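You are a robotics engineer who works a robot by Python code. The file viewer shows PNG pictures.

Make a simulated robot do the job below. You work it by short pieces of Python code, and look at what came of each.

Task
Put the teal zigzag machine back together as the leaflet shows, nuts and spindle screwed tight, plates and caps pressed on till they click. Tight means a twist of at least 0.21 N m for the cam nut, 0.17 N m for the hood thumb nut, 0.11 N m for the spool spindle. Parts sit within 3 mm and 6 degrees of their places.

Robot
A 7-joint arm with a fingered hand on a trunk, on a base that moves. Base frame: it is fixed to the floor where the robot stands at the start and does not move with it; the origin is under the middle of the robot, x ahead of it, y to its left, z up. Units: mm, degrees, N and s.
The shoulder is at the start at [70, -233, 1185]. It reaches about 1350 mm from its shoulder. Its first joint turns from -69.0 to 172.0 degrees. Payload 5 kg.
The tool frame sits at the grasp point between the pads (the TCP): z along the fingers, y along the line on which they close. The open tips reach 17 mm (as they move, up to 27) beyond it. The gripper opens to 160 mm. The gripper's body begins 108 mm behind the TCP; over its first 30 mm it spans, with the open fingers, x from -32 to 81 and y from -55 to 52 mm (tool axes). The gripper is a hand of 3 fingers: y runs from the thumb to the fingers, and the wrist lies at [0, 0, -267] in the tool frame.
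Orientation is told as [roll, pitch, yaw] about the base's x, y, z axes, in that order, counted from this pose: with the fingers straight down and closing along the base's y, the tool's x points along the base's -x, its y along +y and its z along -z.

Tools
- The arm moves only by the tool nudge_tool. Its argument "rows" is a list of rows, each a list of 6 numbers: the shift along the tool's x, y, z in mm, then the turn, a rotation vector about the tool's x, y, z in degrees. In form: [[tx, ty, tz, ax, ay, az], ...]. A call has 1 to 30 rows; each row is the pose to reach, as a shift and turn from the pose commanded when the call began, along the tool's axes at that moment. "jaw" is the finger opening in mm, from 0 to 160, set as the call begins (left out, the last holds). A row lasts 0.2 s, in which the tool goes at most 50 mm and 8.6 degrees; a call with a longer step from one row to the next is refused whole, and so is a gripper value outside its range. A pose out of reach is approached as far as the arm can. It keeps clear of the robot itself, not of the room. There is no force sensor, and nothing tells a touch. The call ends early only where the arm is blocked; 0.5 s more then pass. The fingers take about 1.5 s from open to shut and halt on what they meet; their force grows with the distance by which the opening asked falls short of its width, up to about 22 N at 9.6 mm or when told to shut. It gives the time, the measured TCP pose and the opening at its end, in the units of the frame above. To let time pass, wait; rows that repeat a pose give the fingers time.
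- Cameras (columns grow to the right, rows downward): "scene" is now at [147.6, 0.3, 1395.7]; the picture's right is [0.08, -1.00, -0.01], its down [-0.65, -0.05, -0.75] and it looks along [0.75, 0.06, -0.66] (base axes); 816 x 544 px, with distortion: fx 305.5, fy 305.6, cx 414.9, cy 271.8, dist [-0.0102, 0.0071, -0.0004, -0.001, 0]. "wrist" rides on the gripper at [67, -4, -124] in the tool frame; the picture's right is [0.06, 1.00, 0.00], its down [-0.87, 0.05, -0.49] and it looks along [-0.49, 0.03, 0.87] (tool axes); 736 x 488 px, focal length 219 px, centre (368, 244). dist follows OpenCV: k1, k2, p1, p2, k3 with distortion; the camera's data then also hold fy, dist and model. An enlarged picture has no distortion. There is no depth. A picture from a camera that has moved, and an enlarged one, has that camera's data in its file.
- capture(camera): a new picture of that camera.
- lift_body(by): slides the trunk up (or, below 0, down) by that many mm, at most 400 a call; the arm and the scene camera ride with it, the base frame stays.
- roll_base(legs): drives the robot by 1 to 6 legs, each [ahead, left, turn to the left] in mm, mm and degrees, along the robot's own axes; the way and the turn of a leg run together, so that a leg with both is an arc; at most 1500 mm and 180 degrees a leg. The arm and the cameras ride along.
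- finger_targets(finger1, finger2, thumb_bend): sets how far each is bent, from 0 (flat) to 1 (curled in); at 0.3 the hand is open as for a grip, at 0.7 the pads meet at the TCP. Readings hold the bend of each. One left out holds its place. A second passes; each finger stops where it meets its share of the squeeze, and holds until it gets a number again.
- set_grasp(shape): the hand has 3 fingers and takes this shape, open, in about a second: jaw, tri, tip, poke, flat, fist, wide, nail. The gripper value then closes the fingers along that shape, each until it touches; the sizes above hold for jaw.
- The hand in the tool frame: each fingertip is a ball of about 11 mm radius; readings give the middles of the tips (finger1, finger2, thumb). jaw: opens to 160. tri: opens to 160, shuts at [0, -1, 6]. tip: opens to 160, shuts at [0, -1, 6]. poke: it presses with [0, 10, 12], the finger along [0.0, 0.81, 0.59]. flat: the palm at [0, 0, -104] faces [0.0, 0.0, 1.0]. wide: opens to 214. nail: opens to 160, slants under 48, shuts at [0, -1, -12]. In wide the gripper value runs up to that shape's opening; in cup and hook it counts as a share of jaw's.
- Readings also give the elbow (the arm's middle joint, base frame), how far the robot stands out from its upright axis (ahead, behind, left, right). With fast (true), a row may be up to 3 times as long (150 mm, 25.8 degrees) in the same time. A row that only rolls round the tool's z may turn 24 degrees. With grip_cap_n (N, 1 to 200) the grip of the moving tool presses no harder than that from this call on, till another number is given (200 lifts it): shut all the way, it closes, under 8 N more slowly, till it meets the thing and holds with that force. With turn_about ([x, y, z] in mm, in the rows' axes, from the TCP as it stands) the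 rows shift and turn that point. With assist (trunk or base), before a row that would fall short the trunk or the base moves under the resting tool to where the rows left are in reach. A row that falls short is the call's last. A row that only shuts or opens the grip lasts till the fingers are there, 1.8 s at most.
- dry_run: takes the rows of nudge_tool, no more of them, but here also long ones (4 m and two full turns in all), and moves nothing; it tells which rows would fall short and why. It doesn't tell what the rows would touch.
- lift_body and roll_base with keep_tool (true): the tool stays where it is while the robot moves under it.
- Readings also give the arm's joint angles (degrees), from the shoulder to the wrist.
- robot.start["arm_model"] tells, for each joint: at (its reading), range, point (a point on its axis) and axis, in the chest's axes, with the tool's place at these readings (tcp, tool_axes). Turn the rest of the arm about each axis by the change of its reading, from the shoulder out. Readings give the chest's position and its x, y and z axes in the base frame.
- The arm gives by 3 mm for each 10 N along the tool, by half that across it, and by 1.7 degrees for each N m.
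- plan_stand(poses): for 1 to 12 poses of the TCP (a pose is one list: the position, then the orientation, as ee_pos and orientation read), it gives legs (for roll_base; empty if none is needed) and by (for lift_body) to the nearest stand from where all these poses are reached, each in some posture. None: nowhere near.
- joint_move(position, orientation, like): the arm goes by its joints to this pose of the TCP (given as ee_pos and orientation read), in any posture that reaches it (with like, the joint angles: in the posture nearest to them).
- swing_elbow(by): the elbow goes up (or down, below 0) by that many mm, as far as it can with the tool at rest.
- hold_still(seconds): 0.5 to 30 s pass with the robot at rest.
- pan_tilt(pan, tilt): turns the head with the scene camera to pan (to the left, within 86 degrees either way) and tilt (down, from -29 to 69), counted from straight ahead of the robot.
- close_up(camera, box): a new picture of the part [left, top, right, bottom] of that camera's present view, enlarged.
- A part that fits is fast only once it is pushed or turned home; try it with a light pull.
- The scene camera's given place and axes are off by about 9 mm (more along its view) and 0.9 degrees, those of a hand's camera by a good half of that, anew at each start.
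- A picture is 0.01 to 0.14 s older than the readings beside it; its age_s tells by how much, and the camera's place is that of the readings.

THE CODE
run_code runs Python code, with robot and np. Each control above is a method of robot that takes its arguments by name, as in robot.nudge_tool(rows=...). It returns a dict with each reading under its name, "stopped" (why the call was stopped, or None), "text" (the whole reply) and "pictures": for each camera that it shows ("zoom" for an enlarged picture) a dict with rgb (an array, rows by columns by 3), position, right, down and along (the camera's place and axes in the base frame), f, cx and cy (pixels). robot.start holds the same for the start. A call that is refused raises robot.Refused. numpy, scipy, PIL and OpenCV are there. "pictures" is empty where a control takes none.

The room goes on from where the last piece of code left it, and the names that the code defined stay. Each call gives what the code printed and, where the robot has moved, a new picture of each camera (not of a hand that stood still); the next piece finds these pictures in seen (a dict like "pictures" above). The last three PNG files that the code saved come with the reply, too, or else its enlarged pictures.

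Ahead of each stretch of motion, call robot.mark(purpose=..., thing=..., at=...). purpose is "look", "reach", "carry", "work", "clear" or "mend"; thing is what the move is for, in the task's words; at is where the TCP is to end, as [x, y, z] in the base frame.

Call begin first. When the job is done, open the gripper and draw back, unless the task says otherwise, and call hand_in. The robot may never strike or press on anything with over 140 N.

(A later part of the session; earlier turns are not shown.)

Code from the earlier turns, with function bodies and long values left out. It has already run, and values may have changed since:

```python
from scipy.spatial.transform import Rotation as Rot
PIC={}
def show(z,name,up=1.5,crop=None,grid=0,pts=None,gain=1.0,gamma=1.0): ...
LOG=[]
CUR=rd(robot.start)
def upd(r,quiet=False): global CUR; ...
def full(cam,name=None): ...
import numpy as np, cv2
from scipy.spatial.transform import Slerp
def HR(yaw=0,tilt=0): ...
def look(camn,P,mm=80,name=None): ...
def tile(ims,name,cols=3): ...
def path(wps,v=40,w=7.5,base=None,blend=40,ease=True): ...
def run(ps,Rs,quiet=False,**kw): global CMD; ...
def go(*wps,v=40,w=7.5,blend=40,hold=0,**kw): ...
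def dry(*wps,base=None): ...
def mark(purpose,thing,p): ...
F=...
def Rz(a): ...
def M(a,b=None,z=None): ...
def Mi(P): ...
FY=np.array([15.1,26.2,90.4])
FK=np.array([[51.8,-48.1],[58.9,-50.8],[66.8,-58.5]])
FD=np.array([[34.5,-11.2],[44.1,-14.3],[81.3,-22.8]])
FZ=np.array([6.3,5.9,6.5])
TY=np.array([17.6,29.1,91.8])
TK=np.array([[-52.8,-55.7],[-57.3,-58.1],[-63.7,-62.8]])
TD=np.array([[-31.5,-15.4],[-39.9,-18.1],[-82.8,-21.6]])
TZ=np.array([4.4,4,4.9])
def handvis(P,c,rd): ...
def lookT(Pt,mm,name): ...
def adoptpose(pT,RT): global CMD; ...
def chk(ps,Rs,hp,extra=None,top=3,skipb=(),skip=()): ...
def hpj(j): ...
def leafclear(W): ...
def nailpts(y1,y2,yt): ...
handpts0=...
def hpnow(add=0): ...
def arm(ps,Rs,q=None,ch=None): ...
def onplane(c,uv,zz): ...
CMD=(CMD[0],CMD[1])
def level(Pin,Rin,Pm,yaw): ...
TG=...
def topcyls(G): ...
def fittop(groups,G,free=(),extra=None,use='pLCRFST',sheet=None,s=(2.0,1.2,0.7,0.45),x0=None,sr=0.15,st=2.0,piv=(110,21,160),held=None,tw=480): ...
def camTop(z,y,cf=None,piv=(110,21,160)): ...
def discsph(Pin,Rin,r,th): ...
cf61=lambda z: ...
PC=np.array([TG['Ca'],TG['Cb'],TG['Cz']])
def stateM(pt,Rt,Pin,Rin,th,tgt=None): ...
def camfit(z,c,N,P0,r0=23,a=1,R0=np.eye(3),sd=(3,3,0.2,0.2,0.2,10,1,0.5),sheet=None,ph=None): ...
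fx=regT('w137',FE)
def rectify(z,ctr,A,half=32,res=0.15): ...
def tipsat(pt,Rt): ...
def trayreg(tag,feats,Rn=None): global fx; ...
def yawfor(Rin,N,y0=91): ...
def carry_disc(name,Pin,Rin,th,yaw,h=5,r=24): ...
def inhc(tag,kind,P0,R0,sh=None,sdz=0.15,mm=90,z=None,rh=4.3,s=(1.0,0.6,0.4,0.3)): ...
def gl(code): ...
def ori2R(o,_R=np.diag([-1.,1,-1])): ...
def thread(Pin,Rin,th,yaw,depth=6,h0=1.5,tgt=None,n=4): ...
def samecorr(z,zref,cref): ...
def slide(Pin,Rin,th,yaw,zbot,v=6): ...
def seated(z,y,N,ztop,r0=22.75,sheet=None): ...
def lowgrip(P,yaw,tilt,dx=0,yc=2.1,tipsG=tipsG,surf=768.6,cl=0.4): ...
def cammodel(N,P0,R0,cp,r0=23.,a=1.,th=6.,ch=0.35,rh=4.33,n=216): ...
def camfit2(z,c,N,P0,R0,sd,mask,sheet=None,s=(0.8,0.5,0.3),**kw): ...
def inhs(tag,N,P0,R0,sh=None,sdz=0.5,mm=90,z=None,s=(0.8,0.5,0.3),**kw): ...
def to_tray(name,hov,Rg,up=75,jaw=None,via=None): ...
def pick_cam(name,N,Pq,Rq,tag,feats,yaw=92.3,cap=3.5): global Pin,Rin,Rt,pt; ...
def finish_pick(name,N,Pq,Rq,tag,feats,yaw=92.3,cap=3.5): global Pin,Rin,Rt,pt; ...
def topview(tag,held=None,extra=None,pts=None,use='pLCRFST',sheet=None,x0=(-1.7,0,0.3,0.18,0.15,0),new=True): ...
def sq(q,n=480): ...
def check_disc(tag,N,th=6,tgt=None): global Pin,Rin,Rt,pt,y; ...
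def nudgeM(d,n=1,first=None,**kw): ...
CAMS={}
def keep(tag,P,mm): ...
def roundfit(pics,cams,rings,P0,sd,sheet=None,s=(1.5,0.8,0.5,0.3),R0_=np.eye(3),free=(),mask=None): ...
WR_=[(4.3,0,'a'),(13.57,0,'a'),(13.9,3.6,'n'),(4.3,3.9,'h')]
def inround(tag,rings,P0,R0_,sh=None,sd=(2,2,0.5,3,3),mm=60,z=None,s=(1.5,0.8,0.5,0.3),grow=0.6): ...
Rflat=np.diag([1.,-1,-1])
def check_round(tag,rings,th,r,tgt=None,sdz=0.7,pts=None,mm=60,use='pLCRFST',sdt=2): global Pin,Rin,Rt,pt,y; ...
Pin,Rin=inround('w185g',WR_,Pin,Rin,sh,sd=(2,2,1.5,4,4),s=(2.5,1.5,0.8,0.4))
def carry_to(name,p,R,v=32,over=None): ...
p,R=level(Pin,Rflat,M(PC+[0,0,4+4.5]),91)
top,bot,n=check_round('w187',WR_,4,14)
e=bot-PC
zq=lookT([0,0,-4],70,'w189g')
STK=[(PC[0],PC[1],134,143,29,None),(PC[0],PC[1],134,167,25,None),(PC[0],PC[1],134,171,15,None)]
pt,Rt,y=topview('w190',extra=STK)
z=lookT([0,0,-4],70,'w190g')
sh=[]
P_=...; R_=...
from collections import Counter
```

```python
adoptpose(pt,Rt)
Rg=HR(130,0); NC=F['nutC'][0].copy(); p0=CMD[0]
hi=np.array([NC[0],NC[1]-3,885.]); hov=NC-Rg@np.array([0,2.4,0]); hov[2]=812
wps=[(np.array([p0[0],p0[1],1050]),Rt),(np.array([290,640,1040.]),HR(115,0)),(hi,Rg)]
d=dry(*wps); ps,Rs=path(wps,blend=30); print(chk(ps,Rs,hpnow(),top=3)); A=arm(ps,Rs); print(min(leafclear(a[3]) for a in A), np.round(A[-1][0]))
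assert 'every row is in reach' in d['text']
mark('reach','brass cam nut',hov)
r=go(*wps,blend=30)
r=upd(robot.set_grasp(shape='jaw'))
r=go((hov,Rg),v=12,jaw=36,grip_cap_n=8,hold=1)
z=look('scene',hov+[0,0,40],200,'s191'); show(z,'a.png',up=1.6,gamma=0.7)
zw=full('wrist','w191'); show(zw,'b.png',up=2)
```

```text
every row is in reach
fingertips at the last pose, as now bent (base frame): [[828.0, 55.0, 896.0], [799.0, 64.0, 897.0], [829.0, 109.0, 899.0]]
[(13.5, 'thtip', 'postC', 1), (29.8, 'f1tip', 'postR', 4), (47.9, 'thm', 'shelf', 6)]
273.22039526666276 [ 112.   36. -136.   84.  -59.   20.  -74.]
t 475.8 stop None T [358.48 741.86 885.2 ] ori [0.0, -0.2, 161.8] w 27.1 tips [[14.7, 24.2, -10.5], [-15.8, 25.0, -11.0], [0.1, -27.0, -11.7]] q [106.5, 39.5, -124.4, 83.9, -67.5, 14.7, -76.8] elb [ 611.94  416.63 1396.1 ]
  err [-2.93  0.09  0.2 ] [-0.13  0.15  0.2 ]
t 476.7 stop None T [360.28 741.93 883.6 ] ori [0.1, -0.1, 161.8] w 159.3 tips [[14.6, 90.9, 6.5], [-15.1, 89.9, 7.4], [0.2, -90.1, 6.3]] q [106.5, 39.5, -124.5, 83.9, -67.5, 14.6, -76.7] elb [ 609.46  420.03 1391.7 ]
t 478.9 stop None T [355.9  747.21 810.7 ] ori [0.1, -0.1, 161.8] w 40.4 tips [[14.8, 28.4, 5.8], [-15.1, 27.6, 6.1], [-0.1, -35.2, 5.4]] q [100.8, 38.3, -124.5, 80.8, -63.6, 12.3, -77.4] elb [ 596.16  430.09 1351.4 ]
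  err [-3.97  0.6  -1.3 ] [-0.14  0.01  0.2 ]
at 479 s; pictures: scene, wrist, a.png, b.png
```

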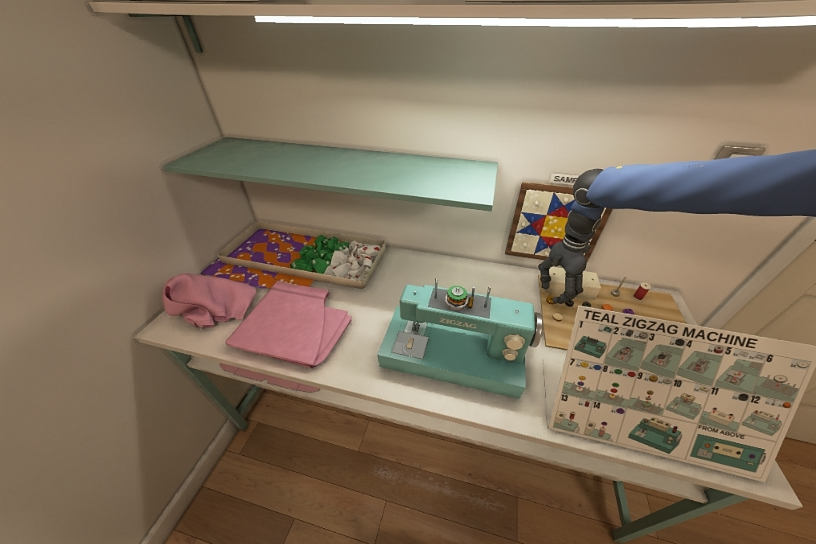

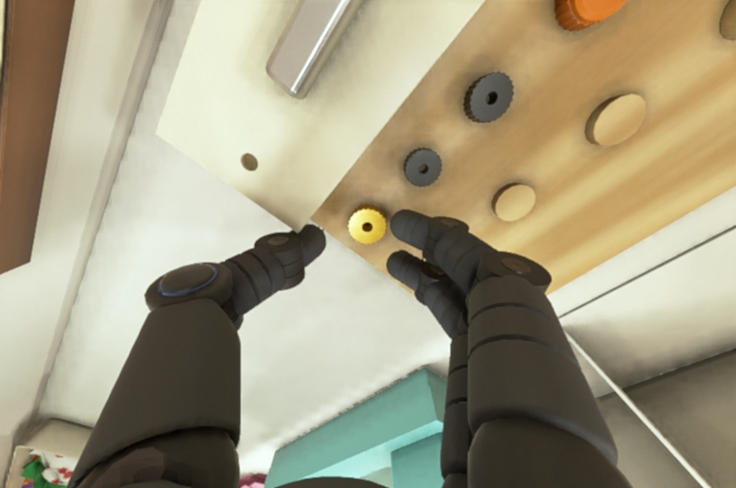

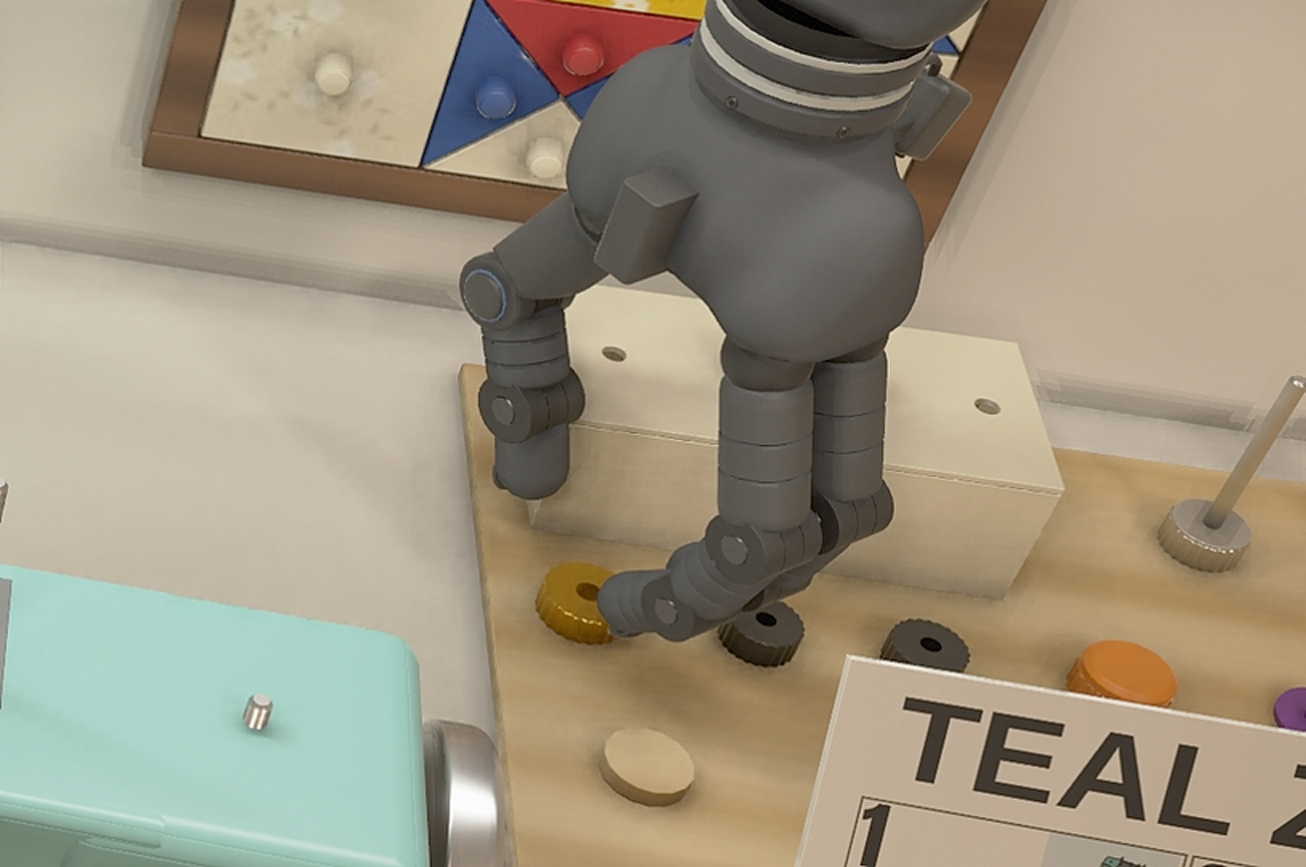

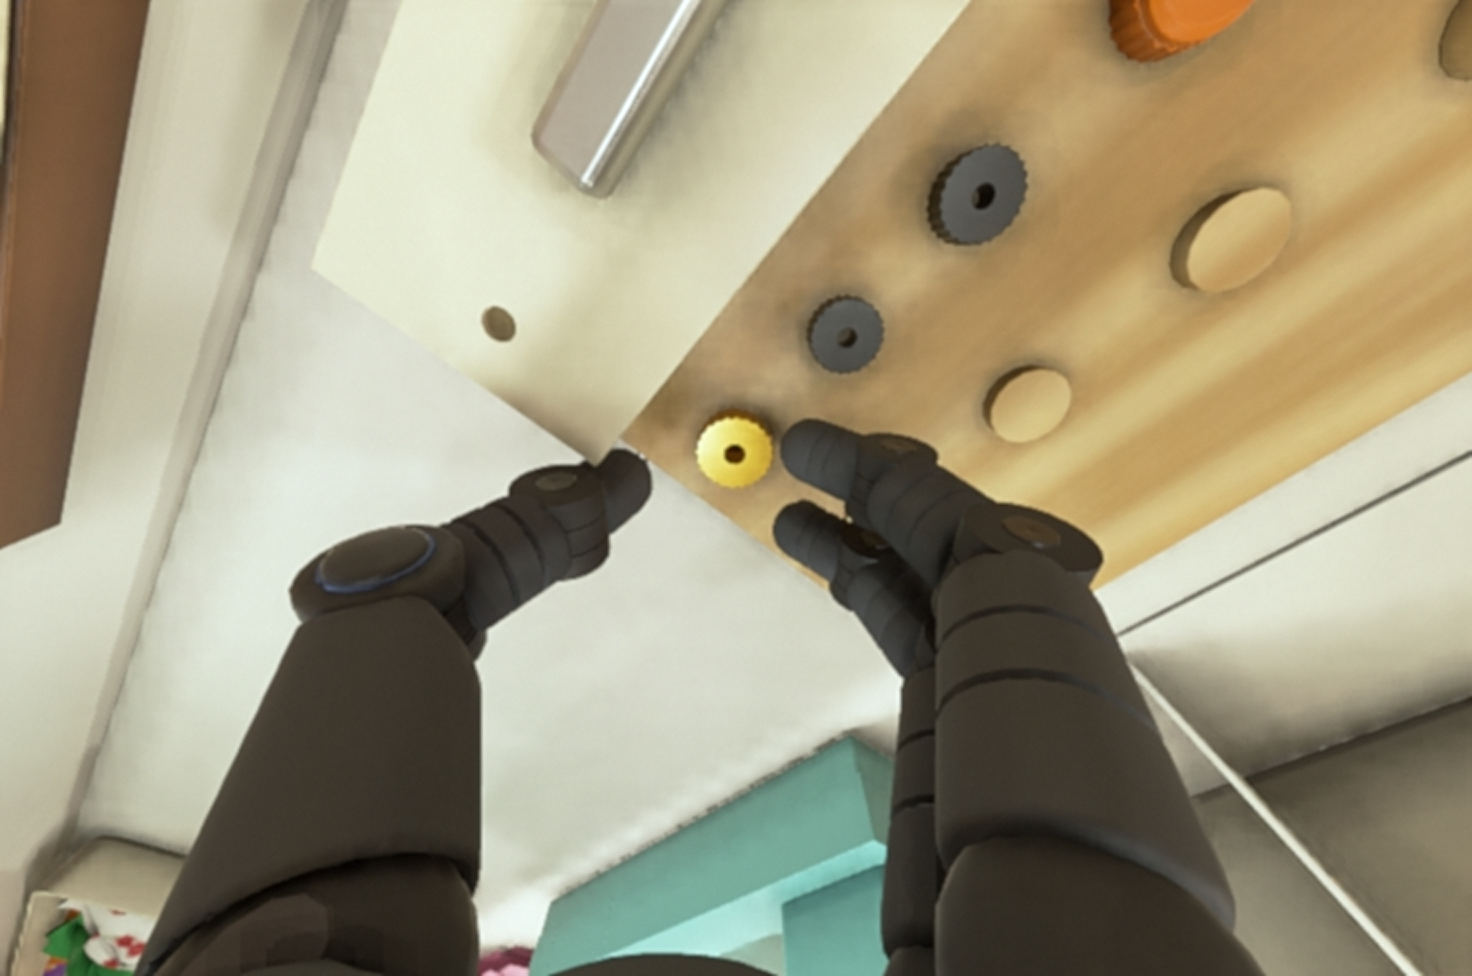

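```python
pt,Rt=trayreg('w191',['nut1','nut2','nutC','hoodL','hoodR','purple'],Rg)
pt,Rt=trayreg('w191',['nut1','nut2','nutC'],Rg)
c=fx(PIC['w191'])
for nm_,uv in (('hole',(249.5,162)),('corner FL',(298.5,232.5)),('corner BL',(156,134)),('front edge',(484,0))): print(nm_,onplane(c,np.array(uv,float),821.9))
print('tray edge',onplane(c,np.array([311,220.]),768.6),onplane(c,np.array([414,294.]),768.6))
print(F['hoodL'][0]); print(tipsat(pt,Rt))
z=lookT([8,-38,-12],70,'w191t'); z2=keep('w191n',NC,50); z3=keep('w191h',F['hoodL'][0],50); z4=keep('w191hd',[410,823,830],90)
tile([z['rgb'],z2['rgb'],z3['rgb'],z4['rgb']],'a.png',cols=2)
```

```text
regT [ 1.1   0.38  1.6   0.07 -0.11  0.07] [('nut1', 0.5), ('nut2', 0.6), ('nutC', 0.9), ('hoodL', 0.7)]
tool [358.85 747.67 810.91] [ 0.09 -0.13  0.15]
regT [ 1.37  0.58  1.51  0.   -0.05 -0.01] [('nut1', 0.5), ('nut2', 0.4), ('nutC', 0.2)]
tool [358.94 747.81 810.92] [ 0.02 -0.07  0.07]
hole [362.63 821.71 821.9 ]
corner FL [347.66 783.4  821.9 ]
corner BL [344.28 858.39 821.9 ]
front edge [468.13 788.33 821.9 ]
tray edge [331.12 778.66 768.6 ] [337.27 659.78 768.6 ]
[362.15 821.68 821.72]
[[388.55 735.61 805.16]
 [365.16 716.97 804.82]
 [336.21 774.68 805.51]]
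at 479 s; pictures: a.png
```

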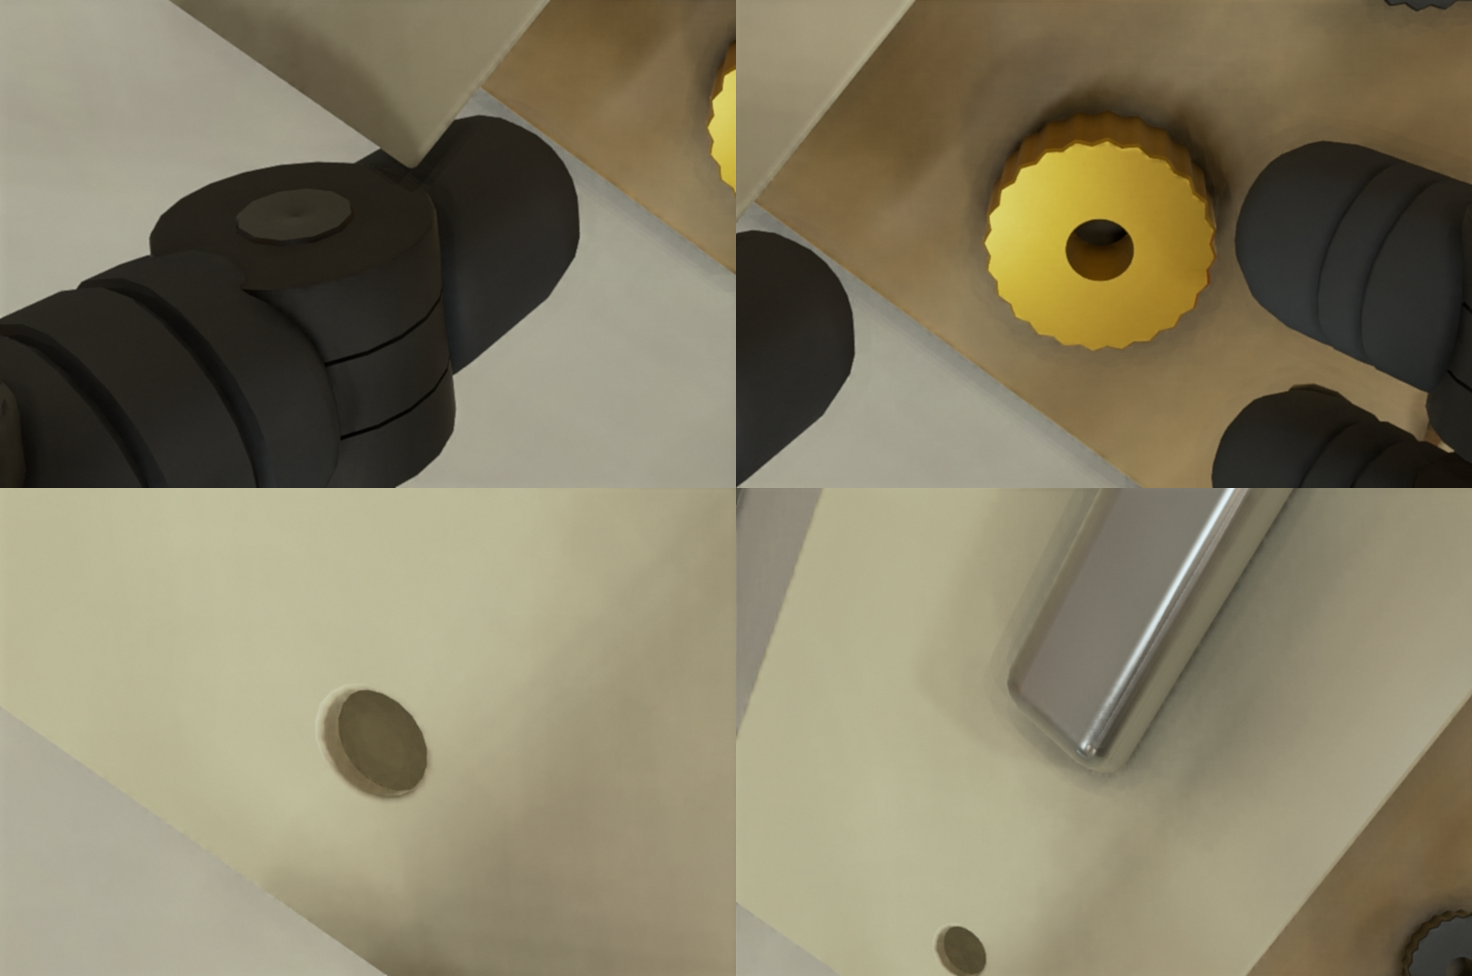

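```python
adoptpose(pt,Rt)
hoodbox=lambda P: None
def hoodclear(p,R,hp,top=3):
    Q=p+hp[0][:,:3]@R.T if isinstance(hp,tuple) else None
    return Q
hp=nailpts(27,27,-28.7); print(type(hp),[np.shape(a) for a in hp])
def trayclear(p,R,hp,parts):
    P=np.asarray(hp[0]); Q=p+P[:,:3]@R.T; rad=P[:,3] if P.shape[1]>3 else np.asarray(hp[1]); lab=np.asarray(hp[-1]); out=[]
    for nm_,q in parts.items():
        if q[0]=='cyl':
            d=np.c_[np.hypot(Q[:,0]-q[1],Q[:,1]-q[2])-q[3],Q[:,2]-q[4]]
        else:
            L=(Q[:,:2]-q[1])@Rz(q[2])[:2,:2]; d=np.c_[np.abs(L)-q[3],Q[:,2]-q[4]]
        s_=np.linalg.norm(np.maximum(d,0),axis=1)+np.minimum(d.max(1),0)-rad; i=s_.argmin(); out.append((nm_,round(float(s_[i]),1),str(lab[i])))
    return out
PARTS={'hood':('box',np.array([423.1,824.1]),2.3,np.array([77,37.7]),822),'nut1':('cyl',418.4,747,12,779),'rred':('cyl',377.3,675.4,13.5,775)}
for yw_ in (130,134,138,142):
    R=HR(yw_,0); p=NC-R@np.array([0,2.4,0]); p[2]=767.5
    print(yw_,trayclear(p,R,nailpts(26,26,-27.7),PARTS),trayclear(p,R,nailpts(20,20,-21.7),PARTS))
```

```text
<class 'tuple'> [(99, 4), (99,)]
130 [('hood', -1.7, 'thm'), ('nut1', 7.0, 'f1d'), ('rred', 2.3, 'f2d')] [('hood', -1.5, 'thm'), ('nut1', 6.9, 'f1d'), ('rred', 5.3, 'f2d')]
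134 [('hood', 0.9, 'thm'), ('nut1', 4.5, 'f1d'), ('rred', 3.8, 'f2d')] [('hood', 0.9, 'thm'), ('nut1', 4.6, 'f1d'), ('rred', 6.4, 'f2d')]
138 [('hood', 3.5, 'thm'), ('nut1', 1.9, 'f1d'), ('rred', 5.7, 'f2d')] [('hood', 3.3, 'thm'), ('nut1', 2.2, 'f1d'), ('rred', 7.8, 'f2d')]
142 [('hood', 5.9, 'thm'), ('nut1', -0.6, 'f1d'), ('rred', 8.1, 'f2d')] [('hood', 5.6, 'thm'), ('nut1', -0.1, 'f1d'), ('rred', 9.7, 'f2d')]
at 479 s; pictures: none, as the robot has not moved
```

```python
Rg=HR(139,0); hov=NC-Rg@np.array([0,2.4,0]); hov[2]=813
r=go((hov+[-1,-1,0],Rg),v=10,w=5)
r=upd(robot.set_grasp(shape='nail'))
Rg=HR(138,0); hov=NC-Rg@np.array([0,2.4,0]); hov[2]=790
ps=[CMD[0]]*3+[CMD[0]+(hov-CMD[0])*k/5 for k in range(1,6)]
r=run(ps,[Rg]*len(ps),jaw=33,grip_cap_n=8)
pt,Rt=trayreg('w192',['nut1','nut2','nutC','hoodL'],Rg); print(pt-hov); print(tipsat(pt,Rt))
z=keep('w192n',NC,50); z2=lookT([8,-38,-22],90,'w192t'); tile([z['rgb'],z2['rgb']],'a.png',cols=2)
```

```text
t 480.5 stop None T [358.57 745.44 815.2 ] ori [-0.3, 0.0, 170.6] w 37.0 tips [[14.6, 28.9, 5.3], [-15.1, 27.6, 6.1], [-0.1, -30.8, 4.9]] q [100.4, 39.1, -123.1, 81.4, -64.5, 11.4, -86.6] elb [ 600.61  431.23 1348.8 ]
  err [-0.03  0.1   2.2 ] [ 0.2   0.23 -0.  ]
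t 481.4 stop None T [358.52 745.36 815.  ] ori [-0.3, -0.1, 170.6] w 158.7 tips [[15.6, 89.5, 7.4], [-15.1, 85.9, 7.7], [0.0, -89.2, 5.9]] q [100.4, 39.1, -123.1, 81.4, -64.5, 11.4, -86.6] elb [ 600.61  431.23 1348.8 ]
t 483.5 stop None T [360.02 745.14 790.6 ] ori [-0.4, -0.1, 169.6] w 44.1 tips [[15.2, 27.1, -11.8], [-14.5, 28.1, -12.5], [0.8, -31.8, -12.5]] q [98.5, 38.7, -123.0, 80.1, -63.4, 10.9, -86.2] elb [ 598.27  432.2  1334.7 ]
  err [ 0.4  -1.24  0.6 ] [ 0.19  0.36 -0.  ]
regT [ 1.35  0.82  0.48  0.09 -0.13  0.07] [('nut1', 0.4), ('nut2', 0.6), ('nutC', 1.2), ('hoodL', 0.7)]
tool [360.21 746.45 791.82] [0.18 0.15 0.11]
[0.59 0.07 1.82]
[[390.57 739.63 803.51]
 [371.49 716.85 804.2 ]
 [337.11 768.23 804.45]]
at 484 s; pictures: scene, wrist, a.png
```

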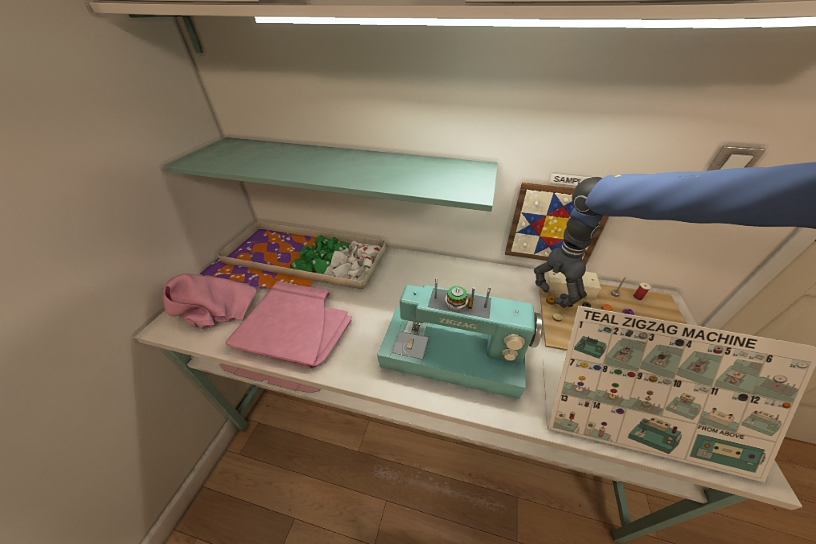

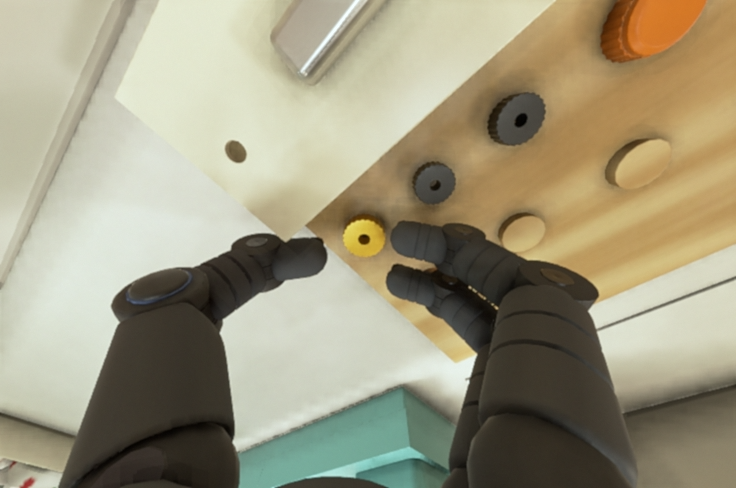

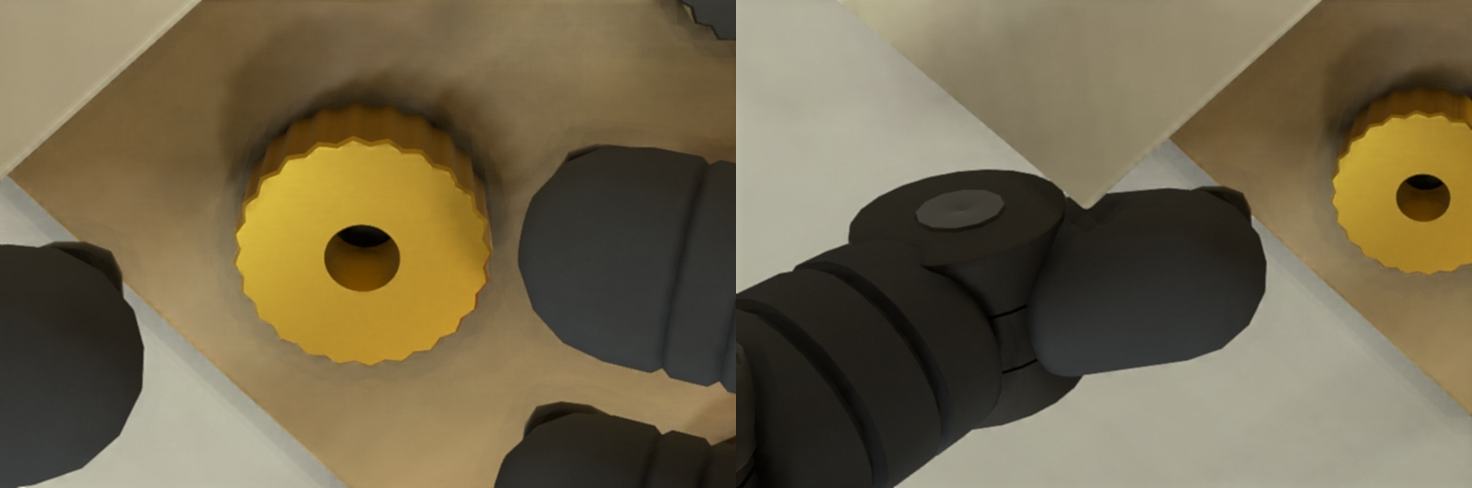

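```python
sh=[]
z=PIC['w192n']; c=CAMS['w192n']
NR=[(4.2,0,'a'),(13.6,0.4,'f'),(13.6,9.6,'n'),(4.2,10,'h')]
Pn,Rn,rn=roundfit([z],[c],NR,NC,(2,2,0.1,0.1,0.1),sh,free=[((0,3),0,.5),((1,2),0,1),((2,3),1,1)],s=(1.2,0.8,0.6),mask=lambda P,c:handvis(P,c,z['rd'])); print(Pn,rn)
adoptpose(pt,Rt)
tg=Pn-Rt@np.array([0,2.4,0]); tg[2]=767.7
r=go((tg,Rt),v=8)
pt,Rt=trayreg('w193',['nut1','nut2','nutC','hoodL'],Rg); print(pt-tg); print(tipsat(pt,Rt))
z2=lookT([0,0,-10],90,'w193t'); tile([sq(sh[0],488),z2['rgb'][:,124:612]],'a.png',cols=2)
```

```text
[361.32 744.64 778.81] [(np.float64(4.35), 0, 'a'), (np.float64(14.5), 0.4, 'f'), (np.float64(14.5), np.float64(10.69), 'n'), (np.float64(4.35), np.float64(11.09), 'h')]
t 485.2 stop None T [356.66 744.63 767.1 ] ori [-0.4, -0.1, 169.6] w 33.9 tips [[15.2, 27.1, -11.8], [-14.8, 26.9, -11.6], [0.3, -28.4, -13.3]] q [96.6, 38.3, -123.0, 79.1, -62.0, 10.1, -86.4] elb [ 596.2   435.12 1319.9 ]
  err [-2.88 -1.62 -0.6 ] [ 0.01  0.21 -0.11]
regT [ 2.61  1.24  0.14  0.07 -0.12  0.07] [('nut1', 0.3), ('nut2', 0.4), ('nutC', 0.6), ('hoodL', 0.4)]
tool [358.8  746.17 766.87] [0.25 0.1  0.1 ]
[-0.73 -0.07 -0.83]
[[389.14 739.33 778.59]
 [368.96 717.14 778.32]
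 [337.89 765.3  780.29]]
at 485 s; pictures: scene, wrist, a.png
```

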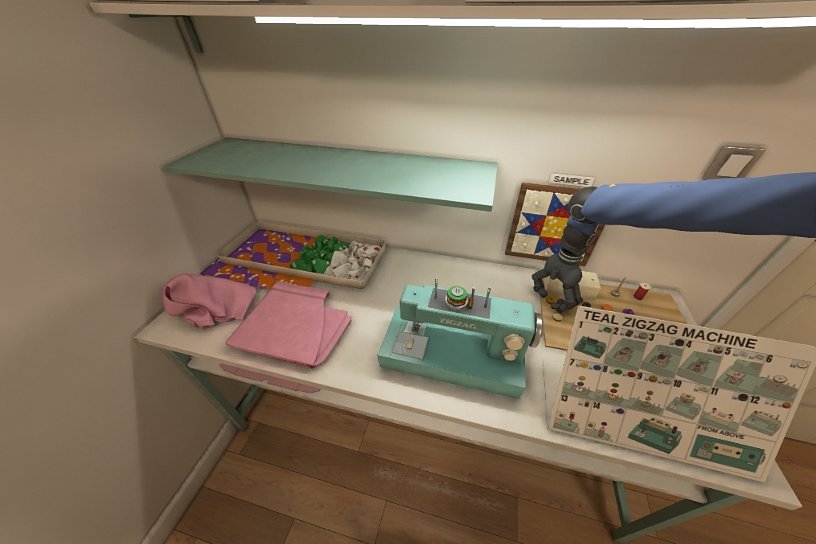

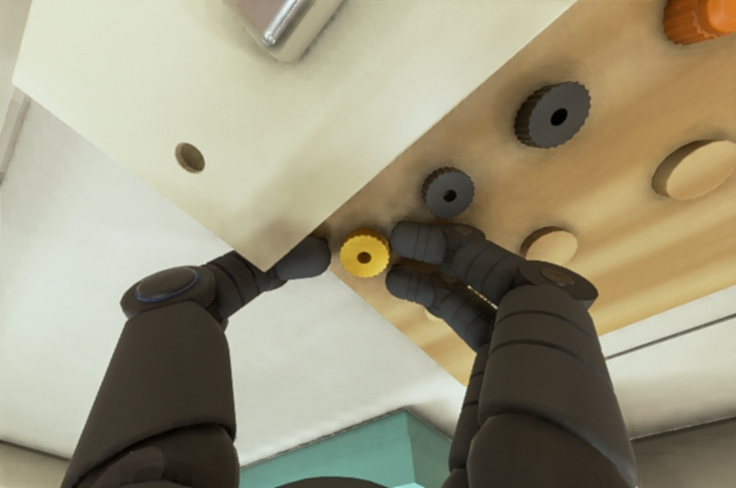

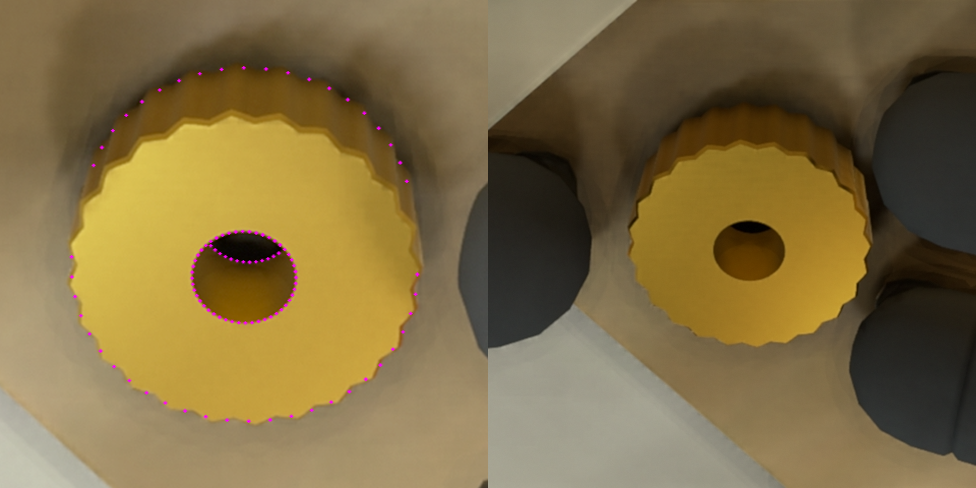

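```python
adoptpose(pt,Rt)
r=run([pt+[0.3,0,0.1]],[Rt],jaw=0,grip_cap_n=6)
NK=dict(r0=14.55,a=0.4,th=11.0,ch=0.4,rh=4.35,n=192)
Pin,Rin=Rt.T@(Pn-pt),Rt.T@Rn; print(Pin)
NR=[(4.35,0,'a'),(14.5,0.4,'f'),(14.5,10.6,'n'),(4.35,11,'h')]
sh=[]; Pin,Rin=inround('w194g',NR,Pin,Rin,sh,sd=(2,2,0.3,2,2),s=(2,1.2,0.8,0.6))
mark('carry','brass cam nut',M(PC+[0,0,10]))
p0,R=CMD; r=run([p0+[-0.5,-0.5,h] for h in (3,9,15)],[R]*3)
Pin,Rin=inround('w195g',NR,Pin,Rin,sh,sd=(2,2,0.5,2,2),s=(2,1.2,0.8,0.6))
print((np.array(CUR['fingertips'])-Pin)@Rin[:,2]); tile(sh,'a.png',cols=2)
```

```text
t 485.9 stop None T [356.83 744.52 767.2 ] ori [-0.4, -0.1, 169.6] w 21.4 tips [[15.1, 20.4, -10.9], [-14.9, 19.6, -12.6], [0.4, -24.2, -12.6]] q [96.6, 38.3, -123.0, 79.1, -62.0, 10.0, -86.3] elb [ 596.2   435.12 1319.9 ]
  err [-2.27 -1.65  0.23] [-0.06  0.26 -0.1 ]
[  0.57   2.85 -11.95]
in hand [  0.7    1.55 -12.3 ] tilt [-0.18  0.06]
t 486.9 stop None T [355.46 746.3  783.2 ] ori [-0.4, -0.1, 169.6] w 19.9 tips [[14.4, 20.5, -11.8], [-14.9, 18.6, -11.8], [0.4, -24.2, -12.6]] q [97.6, 38.6, -122.7, 79.8, -63.0, 10.3, -86.2] elb [ 597.55  434.64 1326.1 ]
  err [-3.14  0.63  1.23] [-0.06  0.26 -0.1 ]
in hand [  0.97   1.19 -12.43] tilt [0.12 0.89]
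[-0.3  -0.39 -0.23]
at 487 s; pictures: scene, wrist, a.png
```

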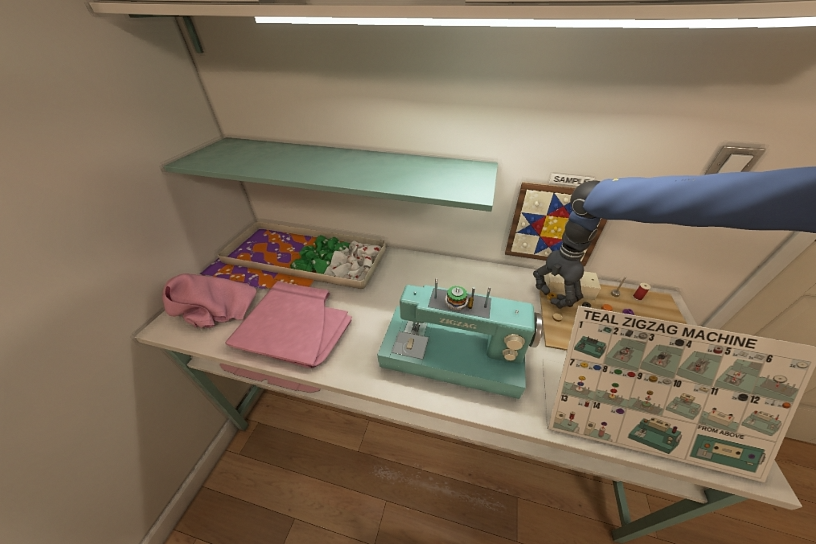

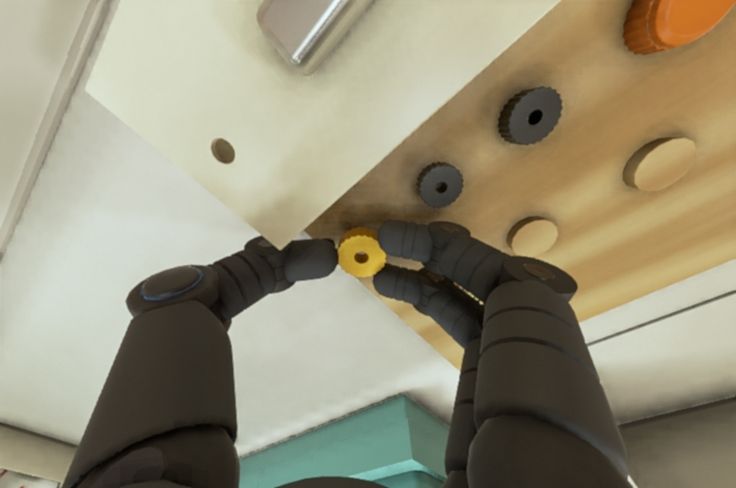

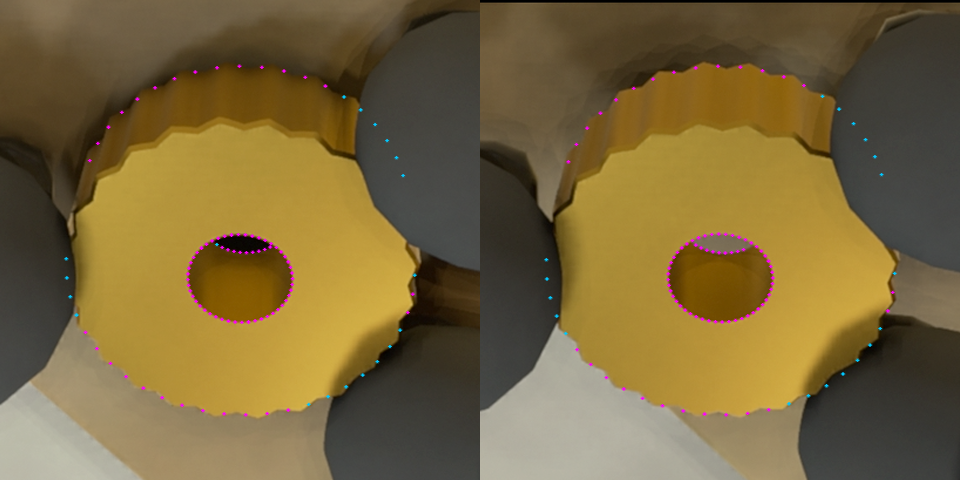

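```python
def topclear(p,R,hp,extra={}):
    P=np.asarray(hp[0]); Q=Mi(p+P[:,:3]@R.T); rad=P[:,3]; lab=np.asarray(hp[1]); out=[]
    parts={k:('cyl',TG[k+'a'],TG[k+'b'],3.0,TG[k+'z']) for k in 'LRF'}; parts.update(extra)
    for nm_,q in parts.items():
        if q is None: continue
        if q[0]=='cyl': d=np.c_[np.hypot(Q[:,0]-q[1],Q[:,1]-q[2])-q[3],Q[:,2]-q[4]]
        else: d=np.c_[np.abs(Q[:,:2]-q[1])-q[2],Q[:,2]-q[3]]
        s_=np.linalg.norm(np.maximum(d,0),axis=1)+np.minimum(d.max(1),0)-rad; i=s_.argmin(); out.append((nm_,round(float(s_[i]),1),str(lab[i])))
    return out
for yw_ in (170,160,150,140,130,90,60,50,45,40,30):
    p,R=level(Pin,Rflat,M([PC[0],PC[1],181.3]),yw_)
    print(yw_,topclear(p,R,nailpts(20,20,-24)),topclear(p,R,nailpts(25,25,-28)))
print()
for yw_ in (200,180,160,30,20,10,0):
    p=M([PC[0],PC[1],184.5]); R=HR(yw_,0); p=p-R@np.array([0,1.5,0])
    print(yw_,topclear(p,R,handpts0(20,20,-24)) if False else topclear(p,R,hpj(21)))
```

```text
170 [('L', 12.3, 'thm'), ('R', 4.2, 'f1m'), ('F', 9.4, 'f1d')] [('L', 13.5, 'thm'), ('R', 0.4, 'f1m'), ('F', 8.7, 'f1tip')]
160 [('L', 14.3, 'thm'), ('R', 4.1, 'f1m'), ('F', 12.1, 'f1tip')] [('L', 15.4, 'thm'), ('R', 1.0, 'f1m'), ('F', 11.4, 'f1tip')]
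150 [('L', 17.5, 'thm'), ('R', 8.8, 'f1m'), ('F', 14.6, 'f1tip')] [('L', 18.3, 'thm'), ('R', 7.3, 'f1m'), ('F', 15.1, 'f1tip')]
140 [('L', 20.7, 'thm'), ('R', 16.1, 'f1m'), ('F', 17.7, 'f1tip')] [('L', 21.8, 'thm'), ('R', 15.8, 'f1m'), ('F', 19.3, 'f1tip')]
130 [('L', 24.4, 'thm'), ('R', 24.5, 'f1m'), ('F', 21.3, 'f1tip')] [('L', 24.9, 'thm'), ('R', 25.0, 'f1m'), ('F', 23.7, 'f1tip')]
90 [('L', 26.1, 'f2tip'), ('R', 45.3, 'f1tip'), ('F', 33.0, 'thd')] [('L', 28.6, 'f2tip'), ('R', 47.1, 'f1tip'), ('F', 34.8, 'thm')]
60 [('L', 14.2, 'f2d'), ('R', 45.1, 'thm'), ('F', 30.8, 'thm')] [('L', 14.6, 'f2d'), ('R', 45.6, 'thm'), ('F', 33.0, 'thm')]
50 [('L', 8.4, 'f2d'), ('R', 40.6, 'thm'), ('F', 30.1, 'thm')] [('L', 8.8, 'f2d'), ('R', 41.1, 'thm'), ('F', 32.4, 'thm')]
45 [('L', 5.1, 'f2d'), ('R', 38.2, 'thm'), ('F', 29.9, 'thm')] [('L', 5.5, 'f2d'), ('R', 38.8, 'thm'), ('F', 32.1, 'thm')]
40 [('L', 1.5, 'f2d'), ('R', 35.8, 'thm'), ('F', 29.8, 'thm')] [('L', 1.8, 'f2d'), ('R', 36.7, 'thm'), ('F', 31.9, 'thm')]
30 [('L', -6.5, 'f2m'), ('R', 31.2, 'thm'), ('F', 29.6, 'thm')] [('L', -6.0, 'f2d'), ('R', 31.9, 'thm'), ('F', 31.7, 'thm')]

200 [('L', 4.6, 'thd'), ('R', 10.4, 'f2m'), ('F', 10.2, 'f1d')]
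180 [('L', -1.1, 'thm'), ('R', 15.5, 'f1m'), ('F', 7.6, 'f1tip')]
160 [('L', 5.6, 'thd'), ('R', 10.4, 'f1m'), ('F', 9.8, 'f1tip')]
30 [('L', -3.2, 'f2d'), ('R', 23.7, 'thm'), ('F', 8.6, 'thtip')]
20 [('L', -5.5, 'f2m'), ('R', 18.5, 'thm'), ('F', 9.8, 'thtip')]
10 [('L', -2.4, 'f2m'), ('R', 15.0, 'thm'), ('F', 12.1, 'thtip')]
0 [('L', 2.7, 'f1m'), ('R', 13.8, 'thm'), ('F', 15.2, 'thtip')]
at 487 s; pictures: none, as the robot has not moved
```

```python
hp=nailpts(20,20,24); print(hp[0][hp[1]=='thtip'],hp[0][hp[1]=='thd'][-1],hp[0][hp[1]=='thm'][-1])
hp=hpnow(); print(hp[0][hp[1]=='thtip'],hp[0][hp[1]=='thd'][-1],hp[0][hp[1]=='thm'][-1], hp[0][hp[1]=='f1d'][-1])
for yw_ in (165,160,155,150,145,140,60,50,45):
    p,R=level(Pin,Rflat,M([PC[0],PC[1],181.3]),yw_)
    print(yw_,topclear(p,R,nailpts(20,20,24)),topclear(p,R,nailpts(25,25,28)))
```

```text
[[  0. -24. -14.  12.]] [  0.  -48.  -22.   13.5] [  0.  -57.6 -60.   17. ]
[[  0.  -24.2 -14.   12. ]] [  0.  -48.2 -22.   13.5] [  0.   -57.68 -60.    17.  ] [ 15.   45.5 -19.   12.5]
165 [('L', -3.9, 'thm'), ('R', 3.5, 'f1m'), ('F', 10.8, 'f1d')] [('L', -3.1, 'thm'), ('R', -0.2, 'f1m'), ('F', 9.9, 'f1tip')]
160 [('L', 0.6, 'thm'), ('R', 4.1, 'f1m'), ('F', 12.1, 'f1tip')] [('L', 1.4, 'thd'), ('R', 1.0, 'f1m'), ('F', 11.4, 'f1tip')]
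155 [('L', 5.0, 'thm'), ('R', 6.0, 'f1m'), ('F', 13.3, 'f1tip')] [('L', 5.7, 'thd'), ('R', 3.7, 'f1m'), ('F', 13.2, 'f1tip')]
150 [('L', 9.4, 'thm'), ('R', 8.8, 'f1m'), ('F', 14.6, 'f1tip')] [('L', 9.8, 'thd'), ('R', 7.3, 'f1m'), ('F', 15.1, 'f1tip')]
145 [('L', 13.5, 'thd'), ('R', 12.2, 'f1m'), ('F', 16.1, 'f1tip')] [('L', 13.8, 'thd'), ('R', 11.4, 'f1m'), ('F', 17.1, 'f1tip')]
140 [('L', 17.2, 'thd'), ('R', 16.1, 'f1m'), ('F', 17.7, 'f1tip')] [('L', 17.5, 'thd'), ('R', 15.8, 'f1m'), ('F', 19.3, 'f1tip')]
60 [('L', 14.2, 'f2d'), ('R', 45.2, 'thd'), ('F', 12.5, 'thd')] [('L', 14.6, 'f2d'), ('R', 45.5, 'thd'), ('F', 11.9, 'thd')]
50 [('L', 8.4, 'f2d'), ('R', 36.7, 'thm'), ('F', 9.1, 'thd')] [('L', 8.8, 'f2d'), ('R', 37.2, 'thm'), ('F', 8.2, 'thd')]
45 [('L', 5.1, 'f2d'), ('R', 32.2, 'thm'), ('F', 7.8, 'thd')] [('L', 5.5, 'f2d'), ('R', 32.4, 'thm'), ('F', 6.9, 'thd')]
at 487 s; pictures: none, as the robot has not moved
```

```python
pt,Rt=trayreg('w195',['nut1','nut2','hoodL'],Rg); adoptpose(pt,Rt)
p,R=level(Pin,Rin,M(PC+[0,0,11+4.5]),150)
p0,R0_=CMD
wps=[(p0+[-4,-4,60],R0_),(np.array([290,650,1010]),HR(145,0)),(np.array([p[0]+110,p[1]+60,1068]),R),(np.array([p[0],p[1],1055]),R),(p,R)]
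d=dry(*wps); ps,Rs=path(wps,v=36,blend=30); print(chk(ps[2:-2],Rs[2:-2],hpnow(),top=3)); A=arm(ps,Rs); print(np.round(A[-1][0]),len(ps))
assert 'every row is in reach' in d['text']
r=go(*wps,v=36,blend=30)
check_round('w196',NR,11,15)
```

```text
regT [ 1.35  0.73  0.31  0.04 -0.06  0.07] [('nut1', 0.7), ('nut2', 0.4), ('hoodL', 0.3)]
tool [358.69 746.12 782.56] [0.29 0.17 0.1 ]
every row is in reach
fingertips at the last pose, as now bent (base frame): [[465.0, 172.0, 1018.0], [435.0, 173.0, 1018.0], [449.0, 216.0, 1019.0]]
[(25.0, 'thd', 'hoodT', 1), (30.5, 'f1d', 'postR', 15), (31.2, 'thd', 'postL', 15)]
[ 112.   26. -109.  114.  -75.   14.  -53.] 19
t 491.1 stop None T [  72.24  483.08 1008.3 ] ori [1.2, -0.3, -178.6] w 18.9 tips [[14.6, 18.8, -10.8], [-14.9, 18.6, -11.8], [0.4, -24.2, -12.6]] q [116.4, 24.2, -114.3, 114.9, -69.3, 17.1, -51.5] elb [ 473.23  431.05 1506.8 ]
  err [-0.56 -0.23  3.78] [-0.52 -0.05 -0.2 ]
in hand [  0.73   1.2  -11.87] tilt [0.21 0.35]
reg [-1.39 -1.57 -0.36  0.06  0.23 -0.1 ] tool [ 99.94  21.01 185.66]
part bottom - target [-0.43 -0.06  6.45]  top-target [-0.57  0.11 17.44] tilt(a,b) [-0.7   0.87]
at 491 s; pictures: scene, wrist, a.png
```

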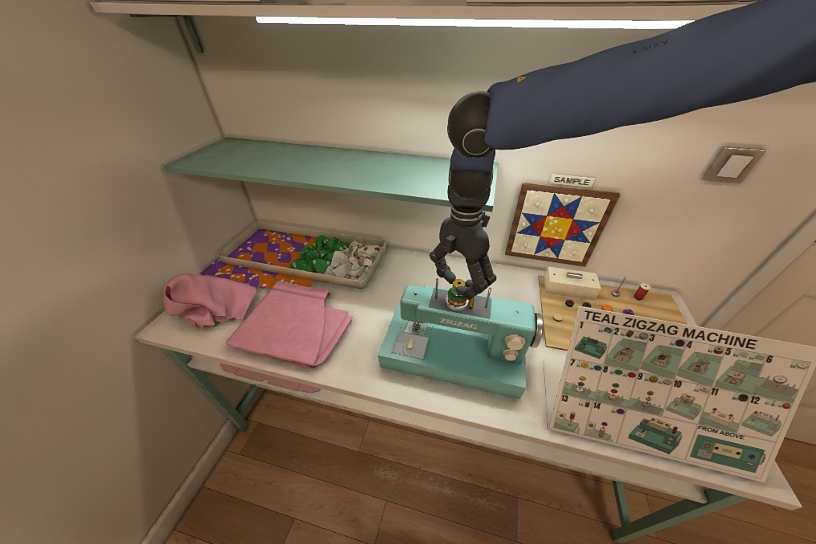

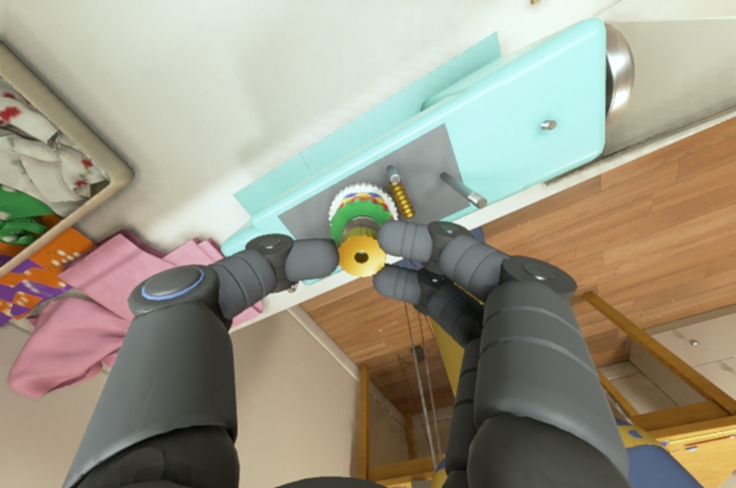

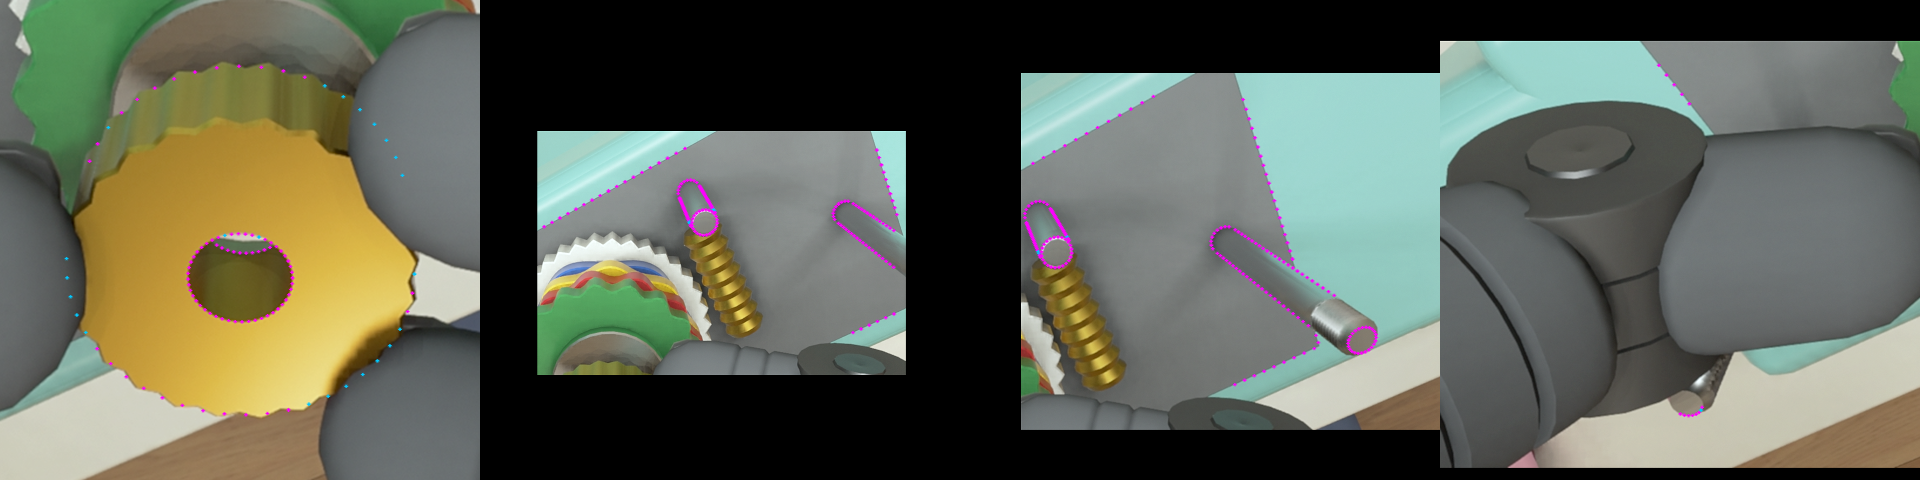

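```python
adoptpose(pt,Rt)
r=nudgeM([0.4,0,-5.3],2)
top,bot,n=check_round('w197',NR,11,15,sdz=0.3); e=bot-PC
if np.hypot(e[0],e[1])<1.2:
    adoptpose(pt,Rt)
    r=nudgeM([0,0,-(e[2]+4.0)],3,first=[-0.7*e[0],-0.7*e[1],-0.2])
    print('cmd',Mi(CMD[0])); check_round('w198',NR[:3],11,15,sdz=1)
```

```text
t 491.8 stop None T [  73.81  482.58 1002.8 ] ori [1.1, -0.3, -178.6] w 18.9 tips [[14.6, 18.8, -10.8], [-14.9, 18.6, -11.8], [0.4, -24.2, -12.6]] q [116.6, 24.1, -115.0, 115.0, -68.5, 16.9, -51.3] elb [ 466.55  433.16 1507.8 ]
  err [ 1.02 -0.95  1.08] [0.04 0.32 0.02]
in hand [  0.87   1.21 -12.06] tilt [0.48 0.58]
reg [-0.64 -0.58  0.25  0.04  0.17 -0.05] tool [100.87  20.73 179.71]
part bottom - target [ 0.5  -0.25  0.68]  top-target [ 0.45 -0.07 11.68] tilt(a,b) [-0.27  0.91]
t 493.1 stop None T [ 71.92 482.57 995.9 ] ori [1.1, -0.3, -178.6] w 19.0 tips [[14.6, 18.8, -10.8], [-14.9, 18.6, -11.8], [0.4, -24.2, -12.6]] q [116.2, 24.0, -115.2, 115.0, -68.3, 16.4, -51.3] elb [ 468.28  432.92 1506.6 ]
  err [-1.05 -0.86 -0.28] [-0.04  0.23  0.05]
cmd [100.52  20.9  174.83]
in hand [  0.72   1.25 -11.56] tilt [-0.09  1.49]
reg [-2.22 -2.39 -0.7   0.02  0.22 -0.08] tool [100.46  21.04 174.26]
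part bottom - target [-0.03  0.09 -5.27]  top-target [0.01 0.07 5.73] tilt(a,b) [ 0.24 -0.11]
at 493 s; pictures: scene, wrist, a.png
```

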